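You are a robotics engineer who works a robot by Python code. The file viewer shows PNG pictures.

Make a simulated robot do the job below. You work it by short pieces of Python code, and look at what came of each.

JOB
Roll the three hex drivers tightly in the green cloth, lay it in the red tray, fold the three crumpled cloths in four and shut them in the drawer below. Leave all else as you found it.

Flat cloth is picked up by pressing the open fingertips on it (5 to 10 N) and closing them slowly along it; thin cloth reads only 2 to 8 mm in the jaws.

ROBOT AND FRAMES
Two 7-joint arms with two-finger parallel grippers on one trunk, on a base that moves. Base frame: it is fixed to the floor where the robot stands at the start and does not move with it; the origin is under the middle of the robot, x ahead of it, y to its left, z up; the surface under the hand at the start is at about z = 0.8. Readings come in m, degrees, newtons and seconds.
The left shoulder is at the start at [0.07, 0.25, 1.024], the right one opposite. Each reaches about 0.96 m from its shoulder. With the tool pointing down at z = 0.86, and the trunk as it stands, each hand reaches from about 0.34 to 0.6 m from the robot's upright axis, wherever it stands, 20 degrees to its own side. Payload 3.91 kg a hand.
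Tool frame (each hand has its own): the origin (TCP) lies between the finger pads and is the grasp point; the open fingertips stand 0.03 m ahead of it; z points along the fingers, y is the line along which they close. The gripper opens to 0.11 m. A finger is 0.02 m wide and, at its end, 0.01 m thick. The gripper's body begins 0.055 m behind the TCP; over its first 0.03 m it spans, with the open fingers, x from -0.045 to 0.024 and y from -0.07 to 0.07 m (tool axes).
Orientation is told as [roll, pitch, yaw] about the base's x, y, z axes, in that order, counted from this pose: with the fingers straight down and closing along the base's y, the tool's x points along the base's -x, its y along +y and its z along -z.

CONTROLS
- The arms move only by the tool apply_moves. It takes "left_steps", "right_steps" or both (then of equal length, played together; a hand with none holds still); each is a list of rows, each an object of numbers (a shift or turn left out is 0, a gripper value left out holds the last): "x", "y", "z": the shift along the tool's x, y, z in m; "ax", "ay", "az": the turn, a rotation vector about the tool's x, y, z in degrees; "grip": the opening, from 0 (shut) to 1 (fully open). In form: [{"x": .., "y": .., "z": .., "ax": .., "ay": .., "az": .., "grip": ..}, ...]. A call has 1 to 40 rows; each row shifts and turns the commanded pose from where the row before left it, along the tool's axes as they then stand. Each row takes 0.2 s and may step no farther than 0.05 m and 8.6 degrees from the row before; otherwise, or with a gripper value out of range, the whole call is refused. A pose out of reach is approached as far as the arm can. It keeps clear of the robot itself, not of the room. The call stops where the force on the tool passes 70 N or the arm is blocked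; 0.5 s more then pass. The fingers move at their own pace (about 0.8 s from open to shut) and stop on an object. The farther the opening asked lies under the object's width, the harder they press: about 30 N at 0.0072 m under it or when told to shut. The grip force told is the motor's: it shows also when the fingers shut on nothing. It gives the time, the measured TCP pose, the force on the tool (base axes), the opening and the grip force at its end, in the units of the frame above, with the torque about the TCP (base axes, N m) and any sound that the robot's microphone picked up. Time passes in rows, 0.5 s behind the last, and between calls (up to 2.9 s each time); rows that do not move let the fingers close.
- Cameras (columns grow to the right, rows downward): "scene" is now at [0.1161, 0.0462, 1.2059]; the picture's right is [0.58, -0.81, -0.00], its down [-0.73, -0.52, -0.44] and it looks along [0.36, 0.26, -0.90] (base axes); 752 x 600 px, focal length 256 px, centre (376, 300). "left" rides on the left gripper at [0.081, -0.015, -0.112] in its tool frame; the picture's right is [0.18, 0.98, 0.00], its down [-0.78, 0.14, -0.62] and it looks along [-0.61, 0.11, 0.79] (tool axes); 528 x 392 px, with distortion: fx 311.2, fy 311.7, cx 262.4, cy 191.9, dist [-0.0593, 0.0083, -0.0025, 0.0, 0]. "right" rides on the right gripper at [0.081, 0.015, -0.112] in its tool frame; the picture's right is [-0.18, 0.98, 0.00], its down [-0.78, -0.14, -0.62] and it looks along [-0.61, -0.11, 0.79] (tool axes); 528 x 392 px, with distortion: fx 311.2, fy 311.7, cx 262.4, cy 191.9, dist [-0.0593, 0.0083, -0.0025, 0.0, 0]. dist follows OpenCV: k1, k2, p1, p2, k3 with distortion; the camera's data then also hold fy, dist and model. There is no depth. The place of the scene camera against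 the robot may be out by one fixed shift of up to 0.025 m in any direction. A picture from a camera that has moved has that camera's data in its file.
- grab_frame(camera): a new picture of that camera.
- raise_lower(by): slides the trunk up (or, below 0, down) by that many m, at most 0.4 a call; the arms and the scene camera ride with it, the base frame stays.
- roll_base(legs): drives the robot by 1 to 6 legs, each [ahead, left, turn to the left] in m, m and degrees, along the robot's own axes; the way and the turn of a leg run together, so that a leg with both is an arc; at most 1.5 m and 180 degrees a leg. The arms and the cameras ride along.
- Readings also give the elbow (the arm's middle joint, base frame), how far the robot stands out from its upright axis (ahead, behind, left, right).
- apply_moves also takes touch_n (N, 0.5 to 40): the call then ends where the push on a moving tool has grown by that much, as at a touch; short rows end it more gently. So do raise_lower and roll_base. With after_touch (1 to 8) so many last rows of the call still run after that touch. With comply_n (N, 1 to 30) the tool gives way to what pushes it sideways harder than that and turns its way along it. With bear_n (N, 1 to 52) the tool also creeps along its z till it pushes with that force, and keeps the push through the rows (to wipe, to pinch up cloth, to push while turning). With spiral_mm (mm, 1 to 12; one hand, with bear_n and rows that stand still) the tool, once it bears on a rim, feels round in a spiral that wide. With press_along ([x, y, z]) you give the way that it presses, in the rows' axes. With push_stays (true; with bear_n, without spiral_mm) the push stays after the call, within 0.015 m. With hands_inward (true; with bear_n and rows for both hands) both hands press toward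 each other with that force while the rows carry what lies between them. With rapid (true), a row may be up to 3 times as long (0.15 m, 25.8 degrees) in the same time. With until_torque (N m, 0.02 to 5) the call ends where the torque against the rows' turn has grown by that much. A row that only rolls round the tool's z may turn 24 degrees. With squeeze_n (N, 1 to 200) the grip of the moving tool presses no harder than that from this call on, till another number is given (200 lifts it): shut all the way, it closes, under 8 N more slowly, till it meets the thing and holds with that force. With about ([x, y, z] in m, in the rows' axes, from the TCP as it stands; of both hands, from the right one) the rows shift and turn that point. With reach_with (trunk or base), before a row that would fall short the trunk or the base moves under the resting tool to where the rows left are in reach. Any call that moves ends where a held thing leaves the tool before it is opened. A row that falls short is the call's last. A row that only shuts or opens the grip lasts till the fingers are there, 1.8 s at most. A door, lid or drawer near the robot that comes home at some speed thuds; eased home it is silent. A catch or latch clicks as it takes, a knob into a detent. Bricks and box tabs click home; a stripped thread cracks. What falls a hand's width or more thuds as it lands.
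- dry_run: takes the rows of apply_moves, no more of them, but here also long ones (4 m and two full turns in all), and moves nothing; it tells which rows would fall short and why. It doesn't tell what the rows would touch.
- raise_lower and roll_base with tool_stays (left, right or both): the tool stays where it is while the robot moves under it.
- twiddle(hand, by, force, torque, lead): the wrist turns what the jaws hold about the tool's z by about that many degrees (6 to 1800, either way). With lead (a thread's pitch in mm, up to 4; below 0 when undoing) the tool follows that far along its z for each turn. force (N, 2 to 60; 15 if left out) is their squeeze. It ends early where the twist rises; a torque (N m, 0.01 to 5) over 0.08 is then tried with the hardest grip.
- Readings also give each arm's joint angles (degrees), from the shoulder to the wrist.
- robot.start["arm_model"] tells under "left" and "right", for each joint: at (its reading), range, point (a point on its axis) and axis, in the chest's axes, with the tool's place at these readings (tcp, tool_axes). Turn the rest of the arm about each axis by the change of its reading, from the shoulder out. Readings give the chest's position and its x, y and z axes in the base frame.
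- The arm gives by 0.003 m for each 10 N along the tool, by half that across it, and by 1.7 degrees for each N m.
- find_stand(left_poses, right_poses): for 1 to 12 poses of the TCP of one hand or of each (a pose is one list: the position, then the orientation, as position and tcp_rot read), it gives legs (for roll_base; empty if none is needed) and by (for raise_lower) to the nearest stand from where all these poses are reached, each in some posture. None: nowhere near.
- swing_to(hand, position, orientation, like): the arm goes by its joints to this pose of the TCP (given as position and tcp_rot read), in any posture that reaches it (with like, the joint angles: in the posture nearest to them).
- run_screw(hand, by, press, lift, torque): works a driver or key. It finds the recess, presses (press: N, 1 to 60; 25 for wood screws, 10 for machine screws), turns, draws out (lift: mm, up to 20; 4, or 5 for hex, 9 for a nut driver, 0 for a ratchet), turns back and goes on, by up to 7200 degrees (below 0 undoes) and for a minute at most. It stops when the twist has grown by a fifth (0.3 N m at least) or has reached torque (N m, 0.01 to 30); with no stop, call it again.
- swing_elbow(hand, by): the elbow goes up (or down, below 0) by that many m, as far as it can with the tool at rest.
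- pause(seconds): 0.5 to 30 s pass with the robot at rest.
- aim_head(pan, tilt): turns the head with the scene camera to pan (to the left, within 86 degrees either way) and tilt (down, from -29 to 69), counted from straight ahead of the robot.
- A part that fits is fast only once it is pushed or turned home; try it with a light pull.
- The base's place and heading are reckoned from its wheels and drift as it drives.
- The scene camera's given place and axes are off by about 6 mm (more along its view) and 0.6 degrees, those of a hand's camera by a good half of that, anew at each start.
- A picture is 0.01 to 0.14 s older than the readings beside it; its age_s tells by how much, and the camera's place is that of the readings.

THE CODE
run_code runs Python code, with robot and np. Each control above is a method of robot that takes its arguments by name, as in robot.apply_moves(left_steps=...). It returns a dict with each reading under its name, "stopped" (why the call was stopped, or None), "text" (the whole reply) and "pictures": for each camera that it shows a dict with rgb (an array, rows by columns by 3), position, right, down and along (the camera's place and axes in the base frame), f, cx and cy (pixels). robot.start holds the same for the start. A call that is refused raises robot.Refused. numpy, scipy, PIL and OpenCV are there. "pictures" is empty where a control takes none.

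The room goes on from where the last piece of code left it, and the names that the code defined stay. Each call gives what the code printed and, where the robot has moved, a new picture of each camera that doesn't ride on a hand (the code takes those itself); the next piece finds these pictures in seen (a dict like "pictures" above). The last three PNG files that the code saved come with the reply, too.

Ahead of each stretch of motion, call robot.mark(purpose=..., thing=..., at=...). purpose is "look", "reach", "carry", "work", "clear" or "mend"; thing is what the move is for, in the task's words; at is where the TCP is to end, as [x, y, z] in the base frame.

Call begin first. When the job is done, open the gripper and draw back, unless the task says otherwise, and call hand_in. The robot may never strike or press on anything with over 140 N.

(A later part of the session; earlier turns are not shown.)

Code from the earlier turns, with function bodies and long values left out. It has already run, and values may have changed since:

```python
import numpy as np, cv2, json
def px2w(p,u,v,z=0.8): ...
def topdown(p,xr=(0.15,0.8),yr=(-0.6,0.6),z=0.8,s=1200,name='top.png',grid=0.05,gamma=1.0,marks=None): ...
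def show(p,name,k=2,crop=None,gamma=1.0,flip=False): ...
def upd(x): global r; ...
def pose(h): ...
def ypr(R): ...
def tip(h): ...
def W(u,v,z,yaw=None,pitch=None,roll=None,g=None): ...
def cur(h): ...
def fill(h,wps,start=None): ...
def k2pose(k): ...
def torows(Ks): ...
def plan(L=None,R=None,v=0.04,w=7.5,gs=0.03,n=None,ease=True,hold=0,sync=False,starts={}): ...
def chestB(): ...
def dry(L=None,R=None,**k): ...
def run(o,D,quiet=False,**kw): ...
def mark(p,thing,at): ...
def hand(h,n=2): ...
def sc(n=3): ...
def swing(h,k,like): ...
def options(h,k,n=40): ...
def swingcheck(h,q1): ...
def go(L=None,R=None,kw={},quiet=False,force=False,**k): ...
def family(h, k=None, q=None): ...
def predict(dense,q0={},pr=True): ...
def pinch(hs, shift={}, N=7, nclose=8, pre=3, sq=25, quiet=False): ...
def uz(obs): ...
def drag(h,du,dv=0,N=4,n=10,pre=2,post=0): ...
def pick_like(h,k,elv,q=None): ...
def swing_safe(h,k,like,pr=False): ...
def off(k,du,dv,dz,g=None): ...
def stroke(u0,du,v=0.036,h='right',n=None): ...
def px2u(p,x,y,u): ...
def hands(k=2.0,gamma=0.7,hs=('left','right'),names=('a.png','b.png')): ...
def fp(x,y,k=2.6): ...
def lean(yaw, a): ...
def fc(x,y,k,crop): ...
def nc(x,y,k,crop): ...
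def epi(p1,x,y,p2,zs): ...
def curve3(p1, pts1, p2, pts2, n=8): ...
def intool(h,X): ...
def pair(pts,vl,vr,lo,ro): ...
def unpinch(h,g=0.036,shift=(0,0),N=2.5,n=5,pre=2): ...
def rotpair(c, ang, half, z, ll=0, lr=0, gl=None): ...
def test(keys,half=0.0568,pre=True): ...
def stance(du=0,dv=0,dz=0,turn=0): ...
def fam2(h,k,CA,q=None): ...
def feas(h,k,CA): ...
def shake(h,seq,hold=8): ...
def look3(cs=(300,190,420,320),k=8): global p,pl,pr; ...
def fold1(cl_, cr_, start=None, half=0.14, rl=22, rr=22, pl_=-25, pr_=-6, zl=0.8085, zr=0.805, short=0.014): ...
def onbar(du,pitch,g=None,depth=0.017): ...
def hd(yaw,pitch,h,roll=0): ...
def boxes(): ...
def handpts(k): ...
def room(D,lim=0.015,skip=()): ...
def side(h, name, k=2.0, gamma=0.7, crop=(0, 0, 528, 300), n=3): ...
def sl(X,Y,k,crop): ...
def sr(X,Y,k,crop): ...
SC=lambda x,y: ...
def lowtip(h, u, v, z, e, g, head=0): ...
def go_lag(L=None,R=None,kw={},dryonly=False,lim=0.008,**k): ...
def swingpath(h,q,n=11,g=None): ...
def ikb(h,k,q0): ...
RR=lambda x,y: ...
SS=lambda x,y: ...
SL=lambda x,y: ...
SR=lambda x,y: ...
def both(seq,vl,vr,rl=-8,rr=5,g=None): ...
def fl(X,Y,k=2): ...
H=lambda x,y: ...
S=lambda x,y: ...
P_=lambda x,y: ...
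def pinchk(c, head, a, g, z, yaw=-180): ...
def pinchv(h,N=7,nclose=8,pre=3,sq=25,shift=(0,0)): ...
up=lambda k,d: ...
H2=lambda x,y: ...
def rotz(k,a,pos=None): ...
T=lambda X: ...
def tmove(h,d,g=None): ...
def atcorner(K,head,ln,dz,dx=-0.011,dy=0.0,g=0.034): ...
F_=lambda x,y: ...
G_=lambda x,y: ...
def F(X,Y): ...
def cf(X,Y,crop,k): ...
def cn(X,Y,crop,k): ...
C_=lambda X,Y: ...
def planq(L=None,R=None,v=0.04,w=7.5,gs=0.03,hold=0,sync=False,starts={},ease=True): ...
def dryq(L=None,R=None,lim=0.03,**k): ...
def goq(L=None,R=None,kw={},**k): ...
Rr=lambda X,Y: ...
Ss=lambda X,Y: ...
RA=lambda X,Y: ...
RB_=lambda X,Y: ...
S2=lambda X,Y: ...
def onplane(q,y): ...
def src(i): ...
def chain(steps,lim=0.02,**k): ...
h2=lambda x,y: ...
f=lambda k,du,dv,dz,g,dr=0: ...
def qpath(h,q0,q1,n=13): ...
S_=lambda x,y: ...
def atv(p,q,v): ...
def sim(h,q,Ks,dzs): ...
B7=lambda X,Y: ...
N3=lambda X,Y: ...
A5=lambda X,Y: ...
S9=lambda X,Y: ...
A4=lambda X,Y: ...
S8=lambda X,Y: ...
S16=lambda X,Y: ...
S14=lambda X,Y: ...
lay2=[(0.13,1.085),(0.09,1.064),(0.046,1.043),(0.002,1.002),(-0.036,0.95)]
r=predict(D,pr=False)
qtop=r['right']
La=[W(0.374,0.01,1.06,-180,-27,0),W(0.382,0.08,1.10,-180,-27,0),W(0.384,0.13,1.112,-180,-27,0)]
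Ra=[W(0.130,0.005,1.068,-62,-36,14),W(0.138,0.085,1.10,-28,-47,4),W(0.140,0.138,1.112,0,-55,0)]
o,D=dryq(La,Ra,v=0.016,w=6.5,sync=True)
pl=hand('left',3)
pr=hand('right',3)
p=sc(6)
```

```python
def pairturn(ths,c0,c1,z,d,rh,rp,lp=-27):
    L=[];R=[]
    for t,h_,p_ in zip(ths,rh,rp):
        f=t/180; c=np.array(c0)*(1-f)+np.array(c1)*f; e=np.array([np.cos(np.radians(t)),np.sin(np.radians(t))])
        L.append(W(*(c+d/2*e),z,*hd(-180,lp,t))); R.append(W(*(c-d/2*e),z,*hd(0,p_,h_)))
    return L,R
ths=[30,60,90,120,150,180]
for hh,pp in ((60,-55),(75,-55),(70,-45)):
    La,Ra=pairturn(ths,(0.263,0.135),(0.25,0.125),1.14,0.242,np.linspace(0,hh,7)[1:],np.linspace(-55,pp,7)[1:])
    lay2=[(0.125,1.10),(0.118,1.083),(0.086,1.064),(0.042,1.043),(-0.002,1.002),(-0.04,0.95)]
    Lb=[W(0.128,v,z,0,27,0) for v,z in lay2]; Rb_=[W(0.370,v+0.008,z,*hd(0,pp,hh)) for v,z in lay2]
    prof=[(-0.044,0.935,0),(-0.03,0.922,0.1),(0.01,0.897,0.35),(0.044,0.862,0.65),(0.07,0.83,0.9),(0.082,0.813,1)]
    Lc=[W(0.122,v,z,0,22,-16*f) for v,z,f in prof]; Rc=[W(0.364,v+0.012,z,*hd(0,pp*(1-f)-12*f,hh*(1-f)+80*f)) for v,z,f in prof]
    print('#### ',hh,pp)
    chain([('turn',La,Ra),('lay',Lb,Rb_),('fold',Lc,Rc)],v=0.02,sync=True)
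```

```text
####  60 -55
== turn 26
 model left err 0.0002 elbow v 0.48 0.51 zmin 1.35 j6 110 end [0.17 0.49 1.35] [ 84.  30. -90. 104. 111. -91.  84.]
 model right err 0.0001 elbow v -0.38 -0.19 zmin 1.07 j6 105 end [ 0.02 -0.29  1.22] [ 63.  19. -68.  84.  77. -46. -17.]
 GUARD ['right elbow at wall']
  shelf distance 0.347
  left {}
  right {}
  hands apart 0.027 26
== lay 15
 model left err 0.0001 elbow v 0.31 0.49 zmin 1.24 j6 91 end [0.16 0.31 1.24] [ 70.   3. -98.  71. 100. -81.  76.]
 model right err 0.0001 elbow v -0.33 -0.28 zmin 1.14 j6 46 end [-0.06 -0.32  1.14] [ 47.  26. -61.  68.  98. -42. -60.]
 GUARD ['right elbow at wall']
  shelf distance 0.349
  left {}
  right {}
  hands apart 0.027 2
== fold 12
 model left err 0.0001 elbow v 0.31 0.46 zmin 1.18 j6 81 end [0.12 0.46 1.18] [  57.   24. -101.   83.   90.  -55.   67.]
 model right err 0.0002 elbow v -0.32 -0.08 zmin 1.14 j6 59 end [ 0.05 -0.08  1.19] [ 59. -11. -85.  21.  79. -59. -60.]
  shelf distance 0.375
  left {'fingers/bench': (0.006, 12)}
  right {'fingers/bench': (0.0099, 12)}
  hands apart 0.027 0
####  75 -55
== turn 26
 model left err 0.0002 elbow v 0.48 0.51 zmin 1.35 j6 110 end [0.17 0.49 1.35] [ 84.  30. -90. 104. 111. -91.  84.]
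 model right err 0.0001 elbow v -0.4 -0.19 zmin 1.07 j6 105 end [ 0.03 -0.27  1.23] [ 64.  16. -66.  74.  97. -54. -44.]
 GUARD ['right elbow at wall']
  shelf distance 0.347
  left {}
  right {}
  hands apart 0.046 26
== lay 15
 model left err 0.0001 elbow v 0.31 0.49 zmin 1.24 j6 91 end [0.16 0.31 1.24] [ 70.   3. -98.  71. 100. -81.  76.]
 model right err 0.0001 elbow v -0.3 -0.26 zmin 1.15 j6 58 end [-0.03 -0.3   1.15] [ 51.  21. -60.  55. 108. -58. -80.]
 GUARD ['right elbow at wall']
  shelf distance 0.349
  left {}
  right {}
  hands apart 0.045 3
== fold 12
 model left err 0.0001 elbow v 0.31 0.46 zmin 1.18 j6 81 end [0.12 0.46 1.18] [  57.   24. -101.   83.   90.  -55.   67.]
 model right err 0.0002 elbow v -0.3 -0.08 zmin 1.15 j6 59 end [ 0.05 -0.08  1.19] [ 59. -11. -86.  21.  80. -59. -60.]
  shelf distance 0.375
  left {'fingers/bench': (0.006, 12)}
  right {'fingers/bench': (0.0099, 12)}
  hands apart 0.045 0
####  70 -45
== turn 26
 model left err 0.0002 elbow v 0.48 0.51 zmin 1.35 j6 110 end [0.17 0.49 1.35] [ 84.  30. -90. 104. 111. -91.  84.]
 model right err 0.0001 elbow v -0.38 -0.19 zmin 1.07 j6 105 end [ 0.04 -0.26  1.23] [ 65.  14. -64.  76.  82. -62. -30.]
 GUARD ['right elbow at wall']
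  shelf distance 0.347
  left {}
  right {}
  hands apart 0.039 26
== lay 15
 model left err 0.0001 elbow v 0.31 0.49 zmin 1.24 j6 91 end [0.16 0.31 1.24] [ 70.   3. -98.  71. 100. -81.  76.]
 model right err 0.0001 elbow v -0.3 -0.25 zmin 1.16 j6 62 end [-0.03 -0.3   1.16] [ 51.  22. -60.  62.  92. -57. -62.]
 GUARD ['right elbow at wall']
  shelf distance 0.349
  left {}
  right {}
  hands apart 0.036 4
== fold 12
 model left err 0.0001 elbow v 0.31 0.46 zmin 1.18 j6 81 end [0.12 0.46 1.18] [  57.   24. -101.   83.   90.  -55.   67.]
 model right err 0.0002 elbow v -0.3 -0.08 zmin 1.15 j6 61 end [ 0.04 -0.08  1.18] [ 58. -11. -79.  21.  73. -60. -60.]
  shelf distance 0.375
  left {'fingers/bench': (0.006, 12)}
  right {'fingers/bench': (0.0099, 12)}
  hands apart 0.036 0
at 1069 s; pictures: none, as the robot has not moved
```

```python
def mk4(rtop=-28,rend=-12,pt=-28,uL=0.378,uR=0.134,c=0.088):
    La=[W(uL+0.003,0.05,1.115,-180,-27,0),W(uL,-0.055,1.105,-180,-27,0)]
    Ra=[W(uR+0.004,0.058,1.115,-50,-42,-6),W(uR,-0.047,1.105,-90,pt,rtop)]
    lay4=[(-0.042,1.083),(-0.004,1.064),(0.044,1.043),(0.09,1.002),(0.128,0.95)]
    Lb=[W(uL,v,z,-180,-27,0) for v,z in lay4]; Rb_=[W(uR,v+0.008,z,-90,pt,r_) for (v,z),r_ in zip(lay4,np.linspace(rtop,rend,5))]
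    prof=[(0.132,0.937,0),(0.116,0.922,0.1),(0.074,0.897,0.35),(0.04,0.862,0.65),(0.012,0.83,0.9),(0.0,0.815,1)]
    Lc=[W(uL+0.006,v,z,-180,-27,14*f) for v,z,f in prof]; Rc=[W(uR+0.004,v+0.004,z-0.007*f,-90,pt*(1-f)-10*f,rend*(1-f)) for v,z,f in prof]
    return [('over',La,Ra),('lay',Lb,Rb_),('fold',Lc,Rc)]
S4=mk4()
chain(S4,v=0.018,sync=True)
o,D=planq(S4[0][1]+S4[1][1],S4[0][2]+S4[1][2],v=0.02,sync=True); print(robot.dry_run(**o)['text'])
```

```text
== over 15
 model left err 0.0002 elbow v 0.3 0.48 zmin 1.38 j6 74 end [0.18 0.3  1.38] [  89.    1. -102.   69.   66.  -74.  -95.]
 model right err 0.0002 elbow v -0.19 -0.02 zmin 1.0 j6 114 end [-0.2  -0.02  1.01] [   9.  -15.  -32.  124.  -50. -114.   89.]
  shelf distance 0.361
  left {}
  right {}
  hands apart 0.103 15
== lay 16
 model left err 0.0001 elbow v 0.3 0.44 zmin 1.31 j6 74 end [0.18 0.44 1.31] [  80.   23. -112.   84.   52.  -60.  -90.]
 model right err 0.0001 elbow v -0.02 0.03 zmin 1.01 j6 114 end [-0.28  0.03  1.01] [ -4. -20. -41. 103. -41. -91. 112.]
  shelf distance 0.342
  left {}
  right {}
  hands apart 0.103 13
== fold 13
 model left err 0.0002 elbow v 0.2 0.44 zmin 1.2 j6 63 end [0.1 0.2 1.2] [  62.  -15. -114.   26.   56.  -61. -102.]
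 model right err 0.0002 elbow v -0.04 0.03 zmin 0.99 j6 91 end [-0.27 -0.04  0.99] [  0. -10. -18.  95. -11. -88.  97.]
  shelf distance 0.341
  left {'fingers/bench': (0.0075, 13)}
  right {'fingers/bench': (0.0057, 13)}
  hands apart 0.068 13
right hand would fall short: row 14, 15 (row 14: joint 6, 7 at its end (1 is at the shoulder); short by 0.013 m and 7.0 degrees; another posture of the arm reaches the last pose; with reach_with the robot looks for a place from which the rows are in reach)
at 1069 s; pictures: scene
```

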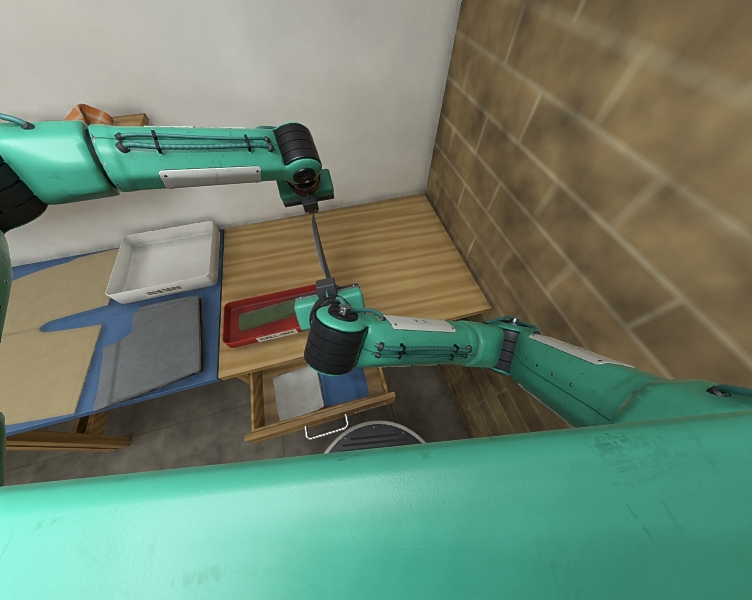

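```python
S4=mk4(rtop=-20,rend=-14,pt=-36)
chain(S4,v=0.018,sync=True)
o,D=planq(S4[0][1]+S4[1][1],S4[0][2]+S4[1][2],v=0.02,sync=True); t=robot.dry_run(**o)['text']; print(t)
if t.startswith('every'):
    mark('mend','black cloth: lay it anew',[0.378,-0.055,1.105])
    goq(S4[0][1],S4[0][2],v=0.016,w=6.5,sync=True,hold=3)
    pl=hand('left',3); pr=hand('right',3); p=sc(6)
    show(pl,'a.png',k=2,gamma=0.6); show(pr,'b.png',k=2,gamma=0.55); show(p,'c.png',k=5,gamma=0.6,crop=(290,170,490,370))
```

```text
== over 15
 model left err 0.0002 elbow v 0.3 0.48 zmin 1.38 j6 74 end [0.18 0.3  1.38] [  89.    1. -102.   69.   66.  -74.  -95.]
 model right err 0.0002 elbow v -0.19 -0.1 zmin 1.0 j6 114 end [-0.2 -0.1  1. ] [  11.   -3.  -37.  130.  -32. -114.  103.]
  shelf distance 0.361
  left {}
  right {}
  hands apart 0.109 10
== lay 16
 model left err 0.0001 elbow v 0.3 0.44 zmin 1.31 j6 74 end [0.18 0.44 1.31] [  80.   23. -112.   84.   52.  -60.  -90.]
 model right err 0.0001 elbow v -0.1 -0.04 zmin 0.99 j6 114 end [-0.26 -0.04  1.  ] [  2. -10. -52. 104. -38. -93. 127.]
  shelf distance 0.342
  left {}
  right {}
  hands apart 0.116 15
== fold 13
 model left err 0.0002 elbow v 0.2 0.44 zmin 1.2 j6 63 end [0.1 0.2 1.2] [  62.  -15. -114.   26.   56.  -61. -102.]
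 model right err 0.0002 elbow v -0.12 -0.04 zmin 0.99 j6 93 end [-0.25 -0.12  0.99] [  5.   0. -29.  95.  -1. -89. 109.]
  shelf distance 0.341
  left {'fingers/bench': (0.0075, 13)}
  right {'fingers/bench': (0.0057, 13)}
  hands apart 0.068 13
every row is in reach
t=1073.0 stop=None base=[-0.2985, 0.1901, -18.6] chest z=1.3867
 left: P[ 0.3645 -0.0542  1.1316] tip[ 0.3782 -0.0542  1.1049] rpy[ -0.2  27.2 179.6] F[ 0.1 -0.6 -0.1] op=0.0018 gf=29.7 el[0.18 0.3  1.38] q[  90    2 -103   70   66  -74  -95]
 right: P[ 0.1176 -0.0357  1.1284] tip[ 0.1341 -0.0459  1.1056] rpy[  37.5  -16.3 -101.7] F[ 1.1 -0.7 -0.6] op=0.0015 gf=30.1 el[-0.22 -0.06  1.  ] q[   8   -8  -34  131  -37 -111   97]
  | left joints allow a turn about the tool's z of: [80.0, -310.0]
  | right joints allow a turn about the tool's z of: [0.0, -270.0]
  | stops so far: 1
at 1074 s; pictures: scene, a.png, b.png, c.png
```

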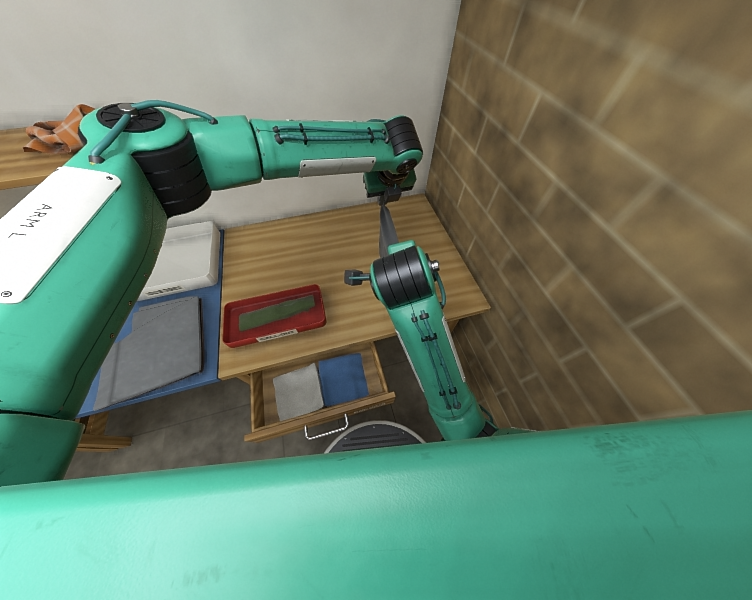

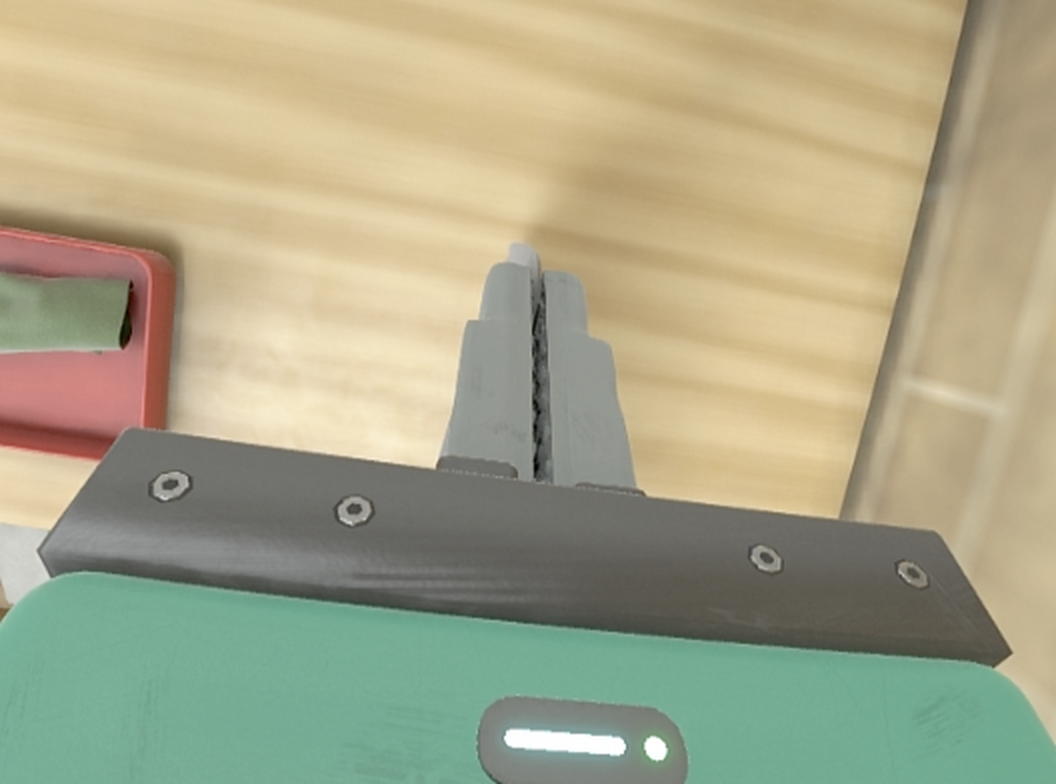

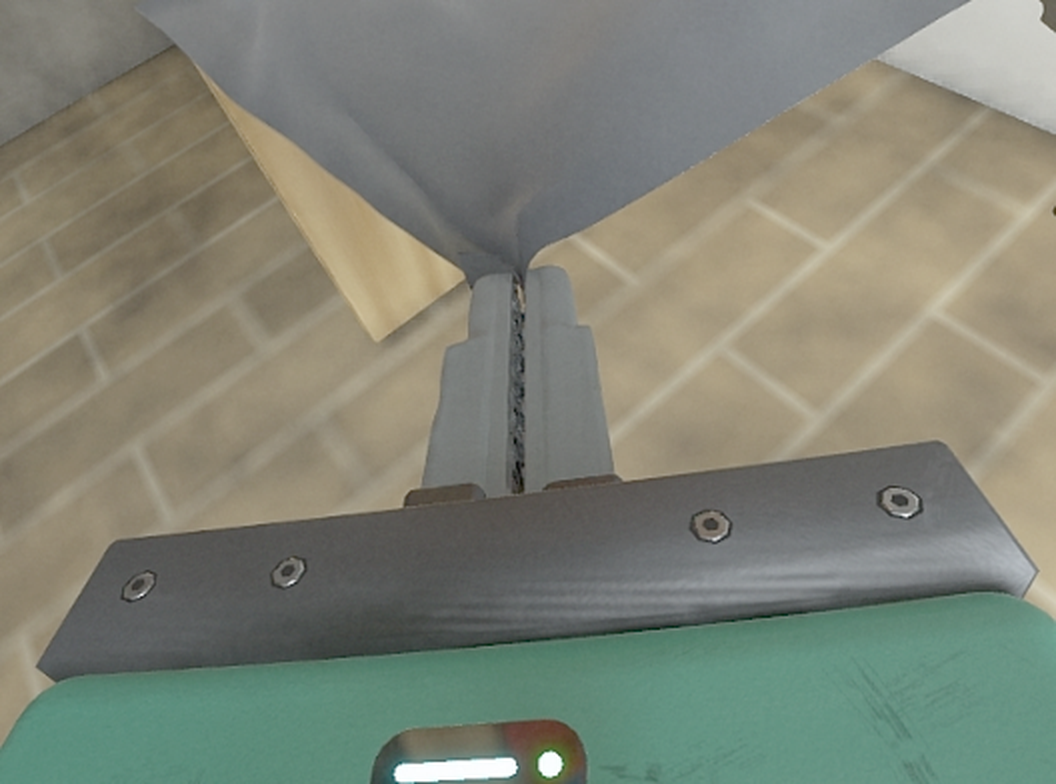

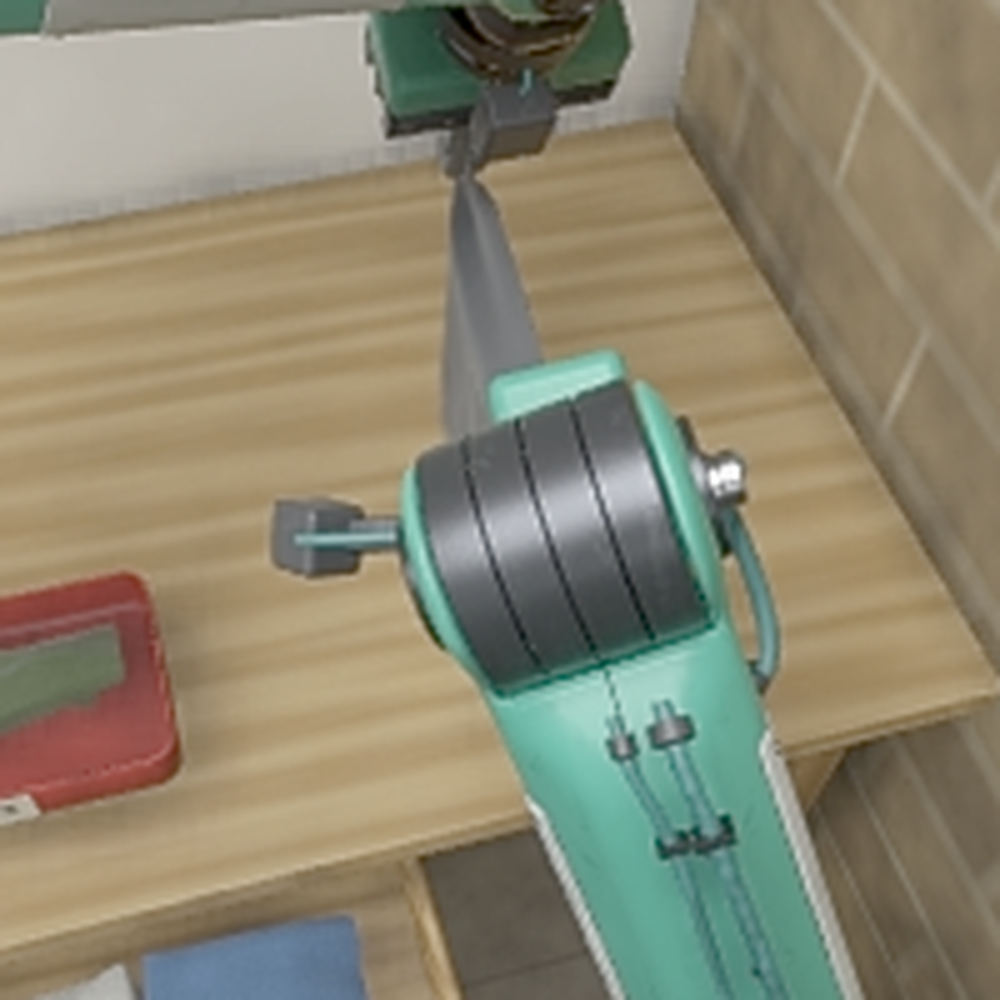

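```python
pr=hand('right',8)
show(pr,'a.png',k=10,gamma=0.5,crop=(210,95,310,175)); show(pr,'b.png',k=3,gamma=0.5,crop=(30,0,380,170))
print([px2w(pr,*h2(137,8),zz).round(3) for zz in (0.82,0.83,0.84)])
for q in [(195,62),(300,150),(380,215),(465,272)]: print(q,atv(pr,h2(*q),-0.05),atv(pr,h2(*q),-0.06))
```

```text
[array([ 0.115, -0.041,  0.82 ]), array([ 0.114, -0.038,  0.83 ]), array([ 0.113, -0.035,  0.84 ])]
(195, 62) [ 0.1181 -0.05    0.8825] [ 0.1208 -0.06    0.8582]
(300, 150) [ 0.1218 -0.05    0.9861] [ 0.1248 -0.06    0.9698]
(380, 215) [ 0.1242 -0.05    1.0402] [ 0.1275 -0.06    1.028 ]
(465, 272) [ 0.129  -0.05    1.0808] [ 0.1326 -0.06    1.0717]
at 1074 s; pictures: a.png, b.png
```

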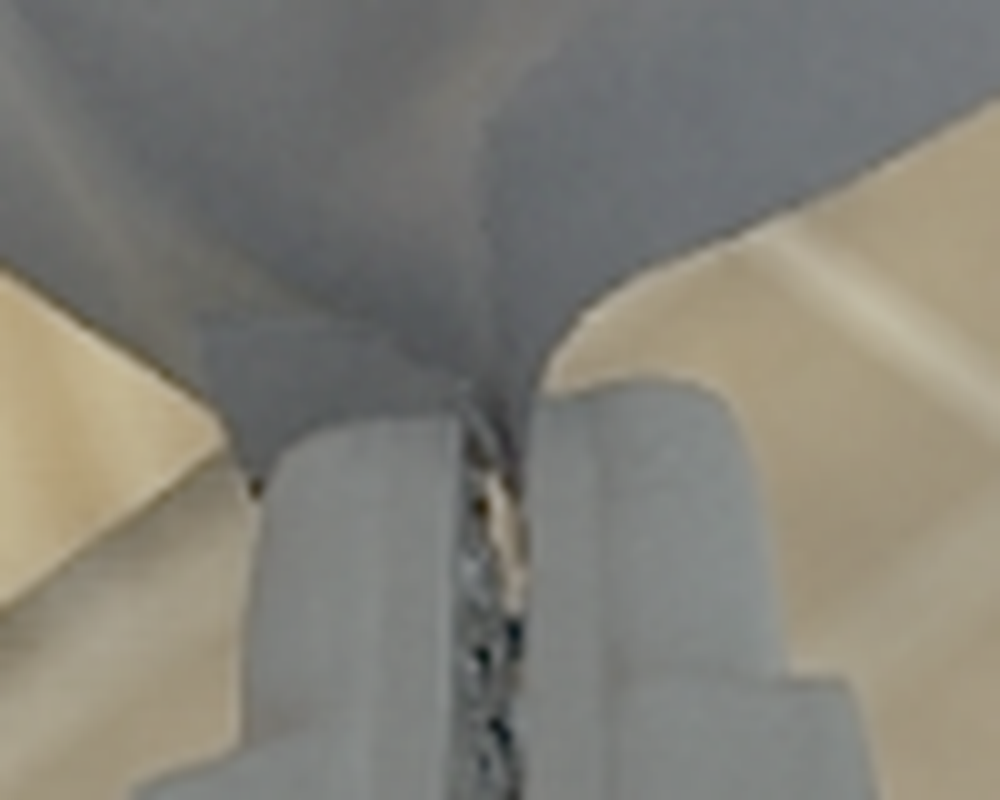

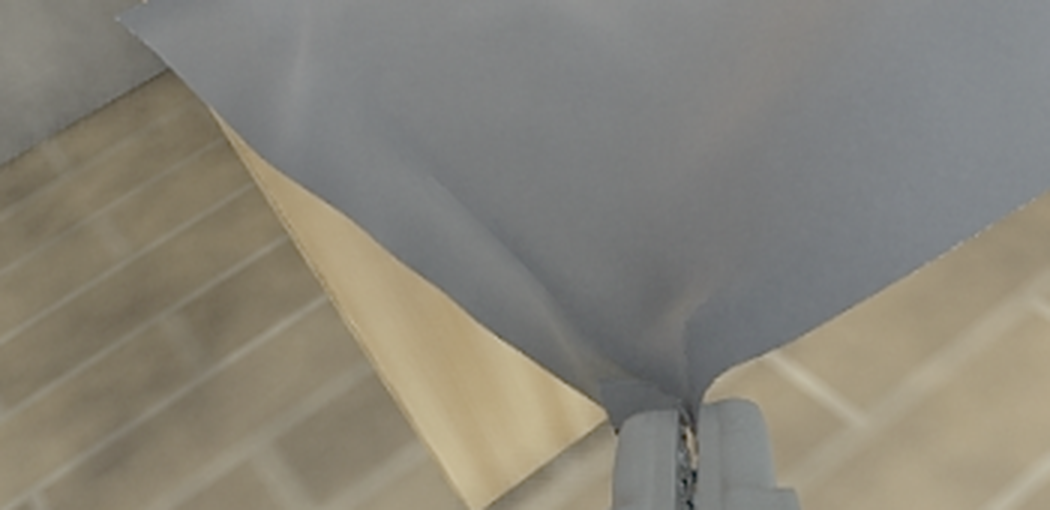

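```python
S4=mk4(rtop=-20,rend=-14,pt=-36,uL=0.374,uR=0.129)
o,D=dryq(S4[1][1],S4[1][2],v=0.014,sync=True)
mark('work','black cloth: lay it down',[0.374,0.128,0.95])
goq(S4[1][1],S4[1][2],v=0.014,sync=True,hold=2)
pl=hand('left',3); pr=hand('right',3); p=sc(6)
show(pl,'a.png',k=2,gamma=0.7); show(pr,'b.png',k=2,gamma=0.6); topdown(p,(0.06,0.44),(-0.12,0.2),0.802,2400,'c.png',0.02,0.6)
```

```text
20 rows: every row is in reach
 model left err 0.0002 elbow v 0.3 0.44 zmin 1.31 j6 74 end [0.18 0.44 1.31] [  80.   23. -112.   85.   51.  -61.  -89.]
 model right err 0.0002 elbow v -0.06 -0.01 zmin 0.99 j6 110 end [-0.28 -0.01  1.  ] [ -2. -13. -49. 104. -43. -89. 123.]
  shelf distance 0.343
  left {}
  right {}
  hands apart 0.115 0
t=1079.6 stop=None base=[-0.2985, 0.1901, -18.6] chest z=1.3863
 left: P[0.3601 0.128  0.976 ] tip[0.3738 0.128  0.9493] rpy[   0.1   27.1 -179.8] F[ 0.2 -0.6  0. ] op=0.0018 gf=29.6 el[0.18 0.45 1.31] q[  80   23 -112   86   51  -61  -88]
 right: P[0.1124 0.143  0.9733] tip[0.1296 0.1358 0.9498] rpy[ 37.1 -11.2 -98.3] F[ 1.2 -0.6 -0.2] op=0.0015 gf=29.6 el[-0.25 -0.05  0.99] q[  3  -8 -54 105 -37 -94 129]
  | left joints allow a turn about the tool's z of: [100.0, -290.0]
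  | right joints allow a turn about the tool's z of: [0.0, -360.0]
  | stops so far: 1
at 1080 s; pictures: scene, a.png, b.png, c.png
```

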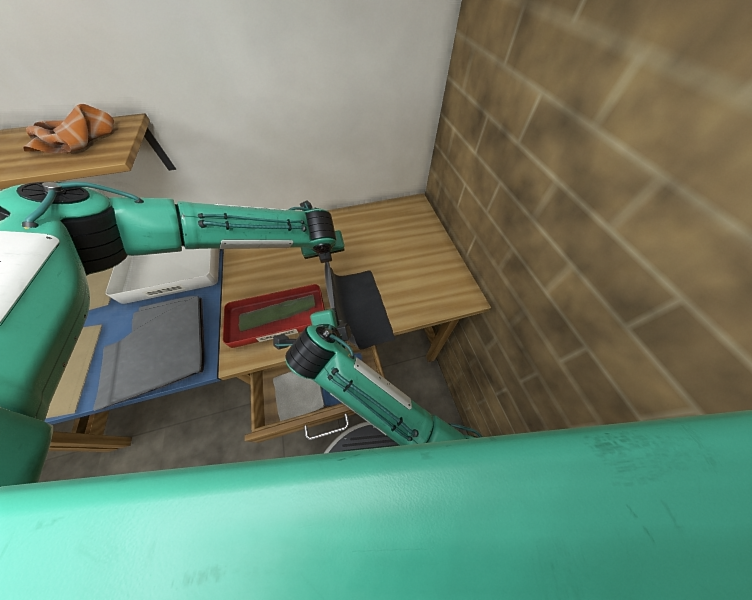

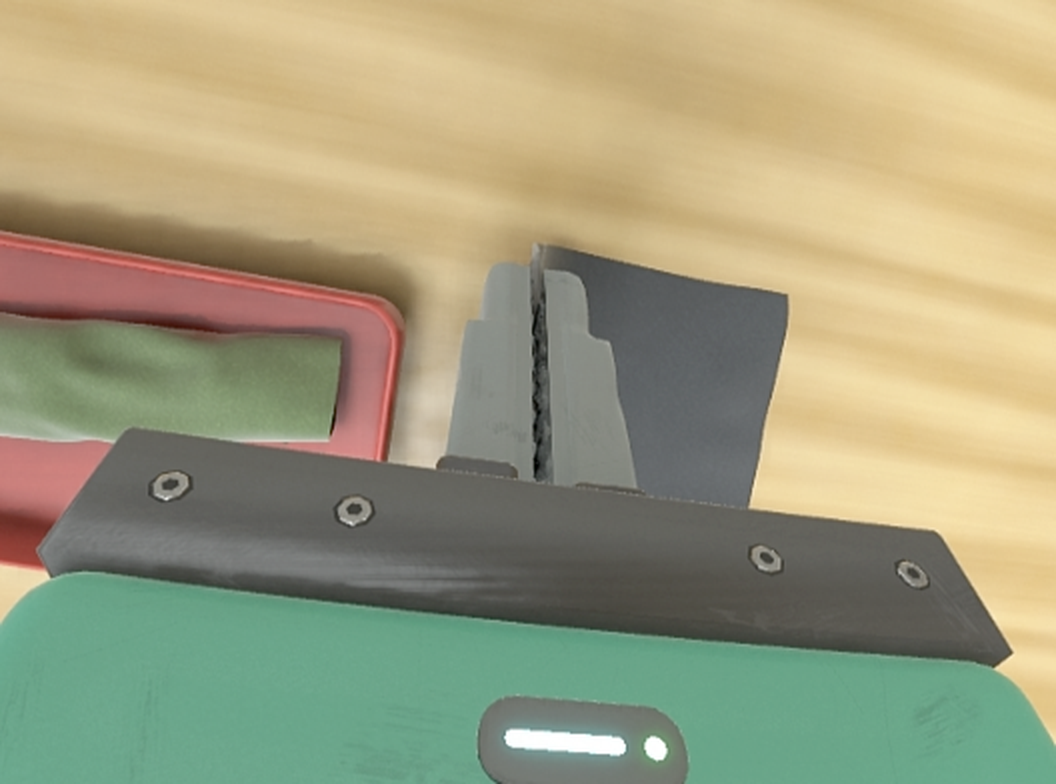

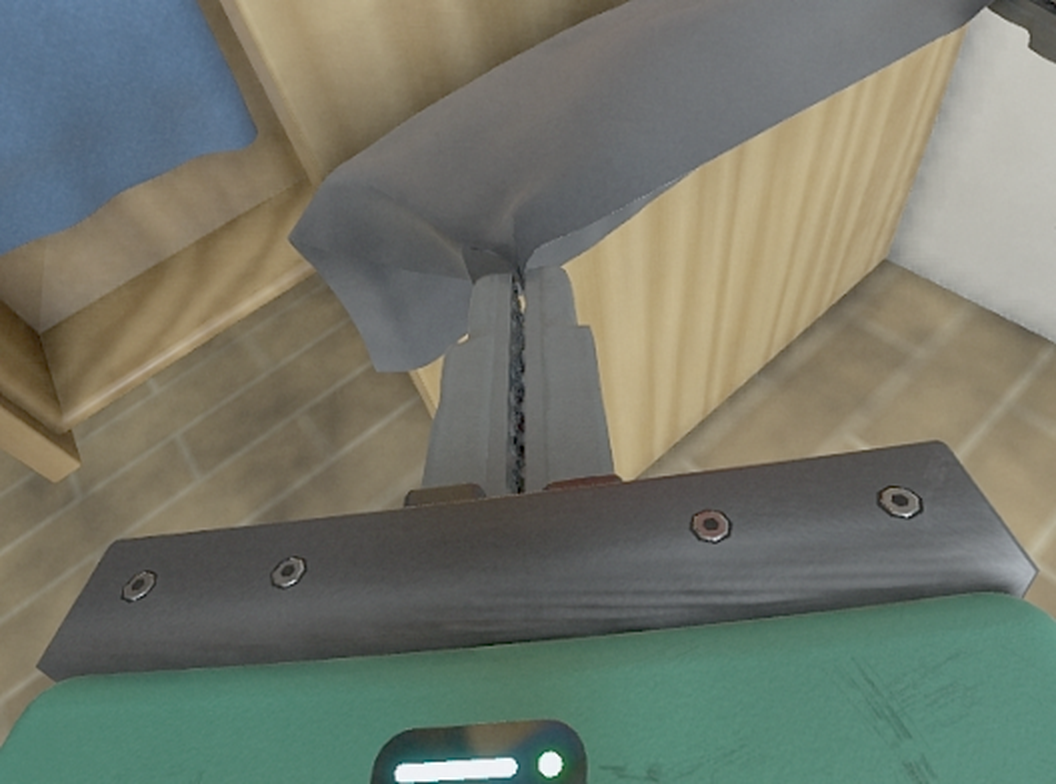

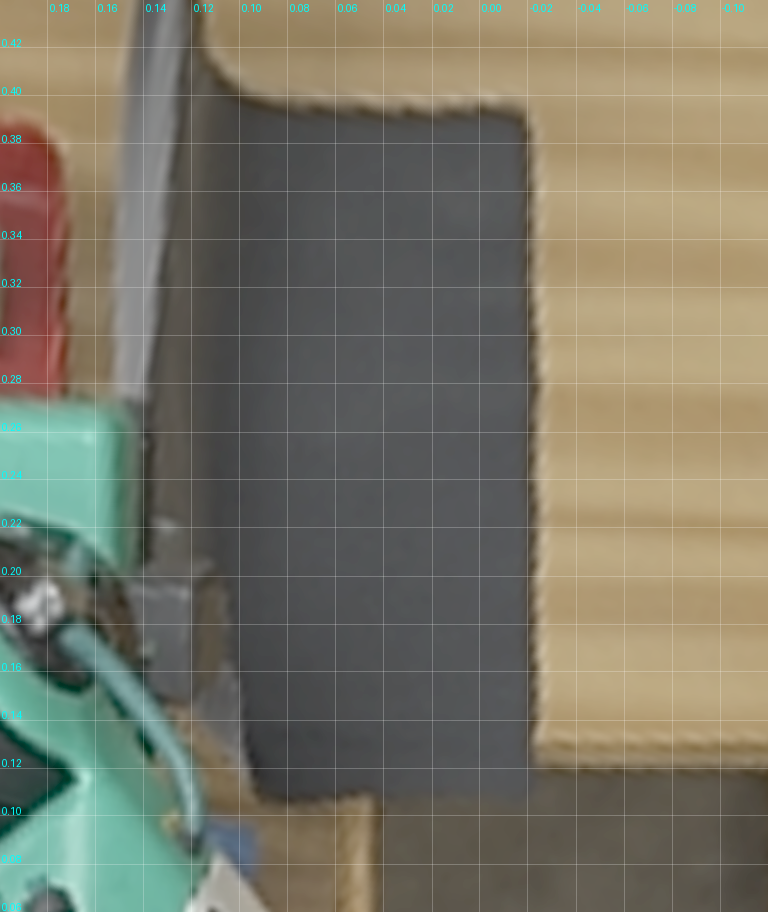

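```python
print('far corner: left cam',px2w(pl,*h2(788,295),0.802).round(4),'side',px2w(pl,*h2(600,260),0.802).round(4))
print('near corner right cam',px2w(pr,*h2(376,371),0.80).round(4),px2w(pr,*h2(376,371),0.795).round(4),'edge',px2w(pr,*h2(413,371),0.801).round(4),px2w(pr,*h2(330,285),0.80).round(4))
prof=[(0.127,0.937,0),(0.110,0.922,0.1),(0.070,0.897,0.35),(0.036,0.862,0.65),(0.008,0.83,0.9),(-0.001,0.815,1)]
Lc=[W(0.377+0.008*f,v,z,-180,-27+3*f,13*f) for v,z,f in prof]
Rc=[W(0.130,v+0.008-0.006*f,z-0.006*f,-90,-36*(1-f)-12*f,-14*(1-f)+4*f) for v,z,f in prof]
o,D=dryq(Lc,Rc,v=0.014,sync=True)
print(np.linalg.norm(D['left'][:,:3]-D['right'][:,:3],axis=1).round(4))
```

```text
far corner: left cam [ 0.39   -0.0202  0.802 ] side [0.391  0.0812 0.802 ]
near corner right cam [ 0.107  -0.0033  0.8   ] [ 0.1077 -0.0083  0.795 ] edge [ 0.1257 -0.0196  0.801 ] [0.1084 0.0623 0.8   ]
17 rows: every row is in reach
 model left err 0.0001 elbow v 0.2 0.44 zmin 1.2 j6 63 end [0.09 0.2  1.2 ] [  61.  -15. -112.   23.   60.  -60. -107.]
 model right err 0.0001 elbow v -0.14 -0.05 zmin 0.99 j6 94 end [-0.26 -0.14  0.99] [  4.   5. -31.  98.   5. -86. 110.]
  shelf distance 0.343
  left {'fingers/bench': (0.0081, 17)}
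  right {'fingers/bench': (0.0074, 17)}
  hands apart 0.092 17
[0.2443 0.2458 0.2473 0.2477 0.2481 0.2486 0.2491 0.2497 0.2502 0.2508
 0.2515 0.2521 0.2527 0.2532 0.2538 0.2544 0.2549 0.2551]
at 1080 s; pictures: scene
```

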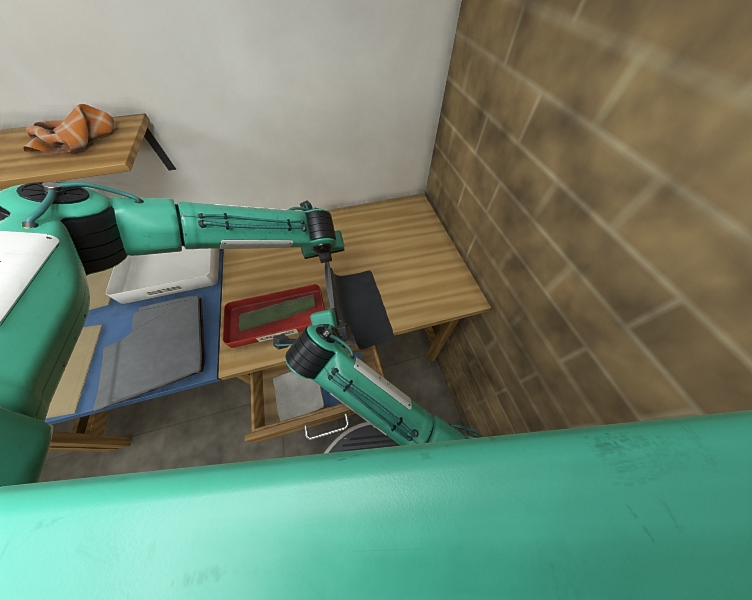

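```python
prof=[(0.127,0.937,0),(0.110,0.922,0.1),(0.071,0.897,0.35),(0.038,0.862,0.65),(0.011,0.83,0.9),(0.003,0.815,1)]
Lc=[W(0.375+0.004*f,v,z,-180,-27+2*f,13*f) for v,z,f in prof]
Rc=[W(0.130+0.002*f,v+0.008-0.007*f,z-0.005*f,-90,-36*(1-f)-12*f,-14*(1-f)+2*f) for v,z,f in prof]
o,D=dryq(Lc,Rc,v=0.014,sync=True)
mark('work','black cloth: first fold',[0.379,0.003,0.815])
goq(Lc,Rc,v=0.014,sync=True,hold=1)
pl=hand('left',3); pr=hand('right',3); p=sc(6)
show(pl,'a.png',k=2,gamma=0.6); show(pr,'b.png',k=2,gamma=0.55); topdown(p,(0.06,0.44),(-0.12,0.2),0.804,2400,'c.png',0.02,0.6)
```

```text
16 rows: every row is in reach
 model left err 0.0001 elbow v 0.21 0.44 zmin 1.2 j6 63 end [0.1  0.21 1.2 ] [  62.  -13. -113.   29.   58.  -61. -103.]
 model right err 0.0001 elbow v -0.14 -0.05 zmin 0.99 j6 94 end [-0.26 -0.14  0.99] [  4.   4. -31.  97.   3. -87. 111.]
  shelf distance 0.343
  left {'fingers/bench': (0.0079, 16)}
  right {'fingers/bench': (0.0087, 16)}
  hands apart 0.081 16
t=1083.5 stop=None base=[-0.2985, 0.1901, -18.6] chest z=1.386
 left: P[ 0.3662 -0.0052  0.8413] tip[0.3785 0.0016 0.8148] rpy[-13.2  25.  179.9] F[-1.9 -0.4  1.4] op=0.0018 gf=29.8 el[0.11 0.22 1.2 ] q[  62  -12 -112   31   56  -62 -102]
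 right: P[0.1262 0.0016 0.8393] tip[0.1323 0.0026 0.81  ] rpy[ 11.8   1.9 -89.6] F[ 2.2 -0.6  0.1] op=0.0018 gf=29.7 el[-0.26 -0.13  0.99] q[  4   3 -31  98   2 -87 111]
  | left joints allow a turn about the tool's z of: [70.0, -280.0]
  | right joints allow a turn about the tool's z of: [50.0, -360.0]
  | stops so far: 1
at 1083 s; pictures: scene, a.png, b.png, c.png
```

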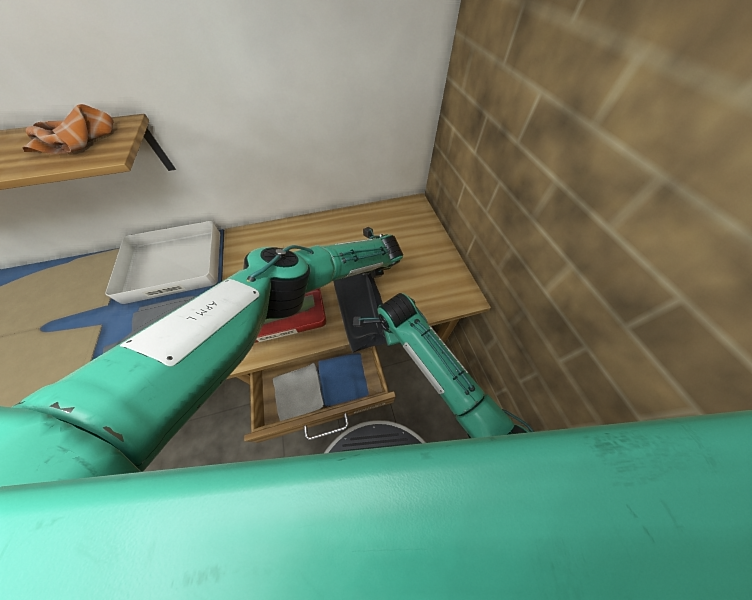

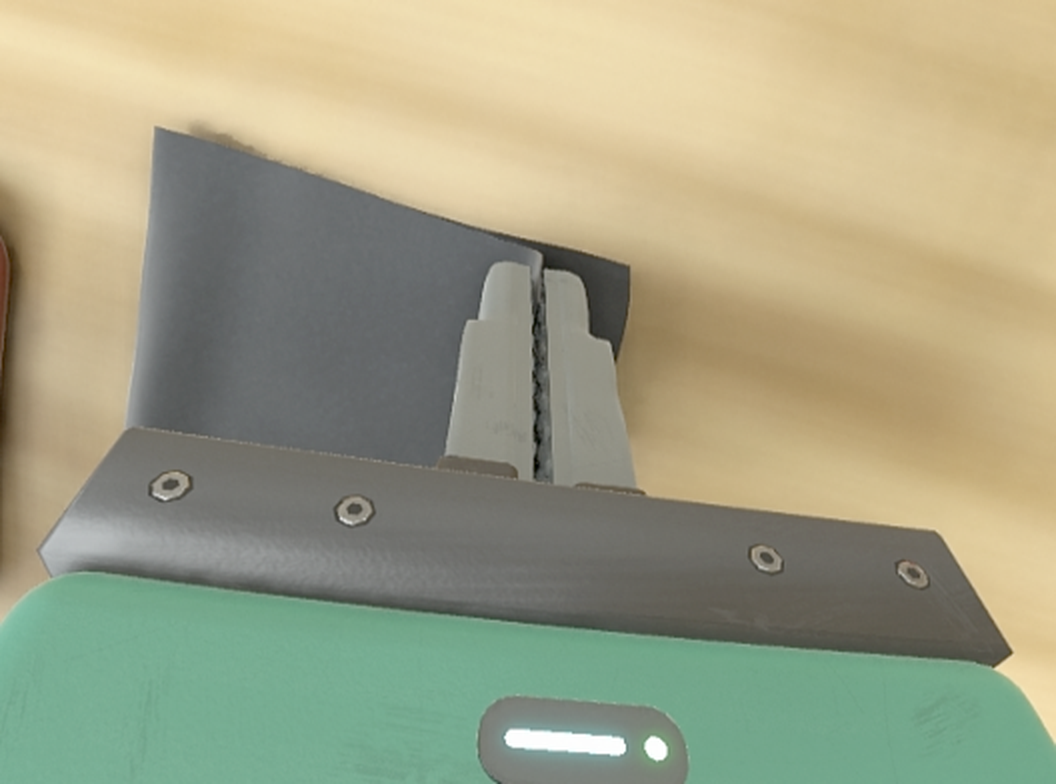

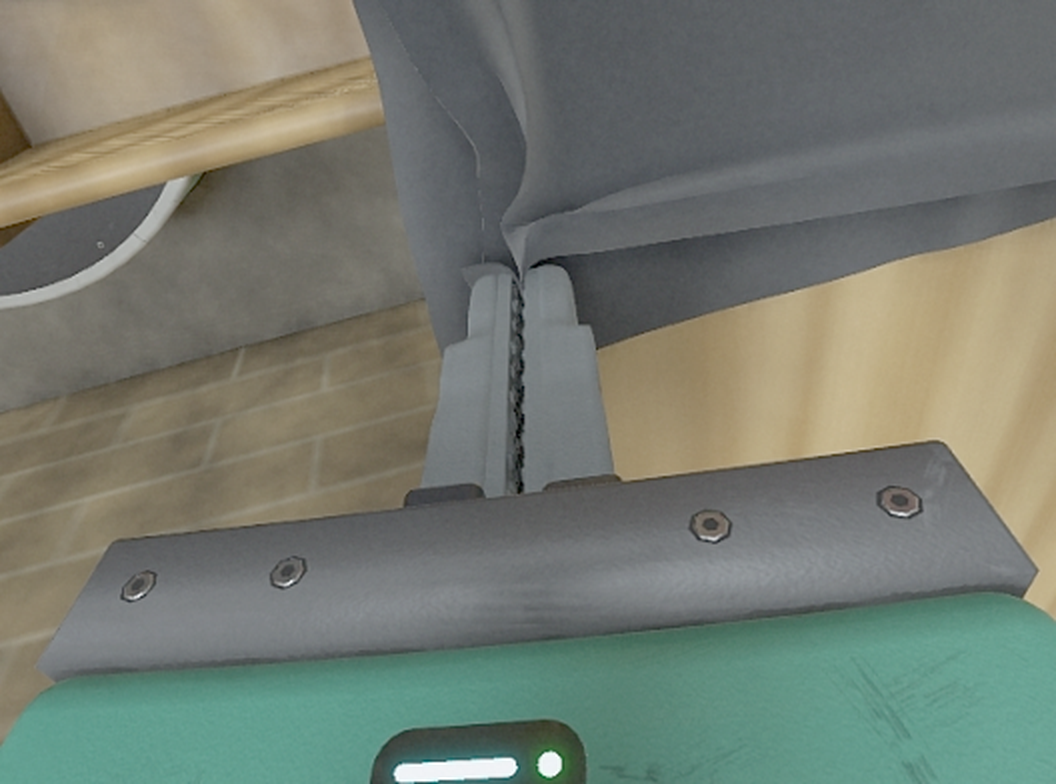

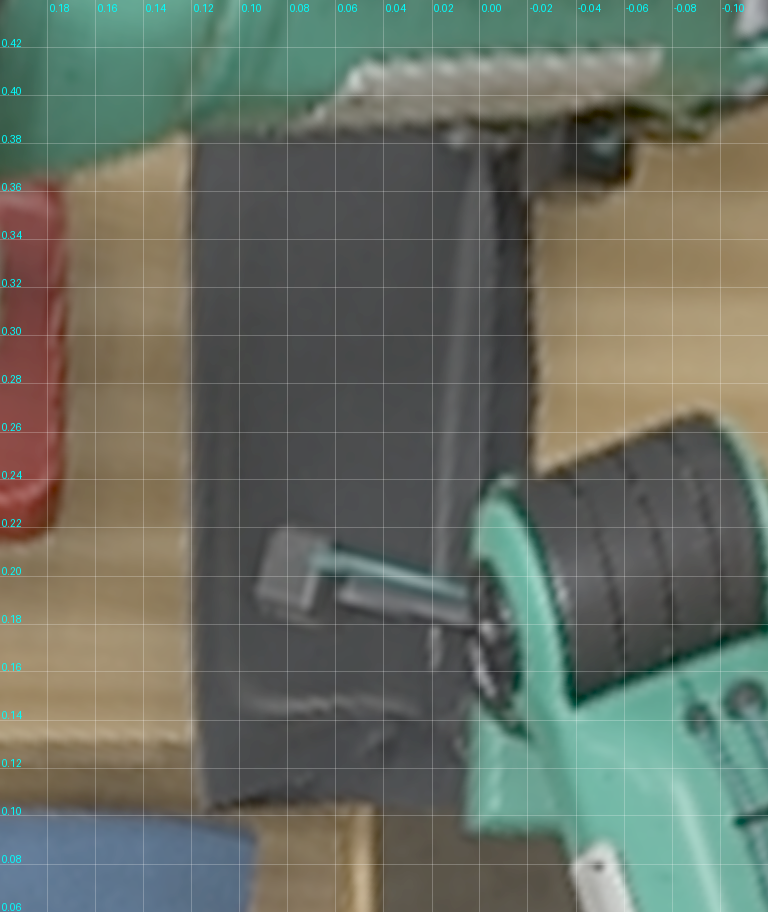

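```python
for q in [(530,262),(700,240),(1050,186)]: print('top edge',[px2w(pr,*h2(*q),z).round(4) for z in (0.805,0.812)])
for q in [(600,348),(800,287),(1050,219)]: print('low edge',px2w(pr,*h2(*q),0.802).round(4))
for q in [(382,2),(430,90),(476,152),(484,255),(465,268)]: print('top side',[px2w(pr,*h2(*q),z).round(4) for z in (0.803,0.81)])
for q in [(355,2),(385,110),(410,240),(441,350)]: print('low side',px2w(pr,*h2(*q),0.799).round(4))
for q in [(505,2),(527,120),(505,225),(520,270)]: print('ridge',px2w(pr,*h2(*q),0.811).round(4))
print('left: fold',px2w(pl,*h2(156,127),0.812).round(4),'side top',px2w(pl,*h2(480,230),0.807).round(4),'lower',px2w(pl,*h2(630,266),0.802).round(4),px2w(pl,*h2(520,238),0.802).round(4))
show(pr,'a.png',k=6,gamma=0.5,crop=(160,0,340,180))
```

```text
top edge [array([0.1346, 0.011 , 0.805 ]), array([0.1337, 0.0142, 0.812 ])]
top edge [array([0.1816, 0.005 , 0.805 ]), array([0.1785, 0.0085, 0.812 ])]
top edge [array([ 0.2963, -0.006 ,  0.805 ]), array([ 0.2879, -0.002 ,  0.812 ])]
low edge [ 0.1507 -0.0228  0.802 ]
low edge [ 0.215  -0.0201  0.802 ]
low edge [ 0.304  -0.0196  0.802 ]
top side [array([0.1148, 0.0749, 0.803 ]), array([0.1148, 0.0751, 0.81  ])]
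top side [array([0.12  , 0.0563, 0.803 ]), array([0.1198, 0.0574, 0.81  ])]
top side [array([0.1271, 0.0409, 0.803 ]), array([0.1266, 0.0427, 0.81  ])]
top side [array([0.1234, 0.0152, 0.803 ]), array([0.123 , 0.0182, 0.81  ])]
top side [array([0.1178, 0.013 , 0.803 ]), array([0.1177, 0.0161, 0.81  ])]
low side [0.1092 0.0759 0.799 ]
low side [0.1091 0.0538 0.799 ]
low side [0.106  0.0225 0.799 ]
low side [ 0.1053 -0.0113  0.799 ]
ridge [0.1387 0.0704 0.811 ]
ridge [0.1391 0.0471 0.811 ]
ridge [0.1295 0.0247 0.811 ]
ridge [0.1309 0.0123 0.811 ]
left: fold [0.3966 0.1156 0.812 ] side top [0.3918 0.0195 0.807 ] lower [ 0.3929 -0.0223  0.802 ] [0.3925 0.0091 0.802 ]
at 1083 s; pictures: a.png
```

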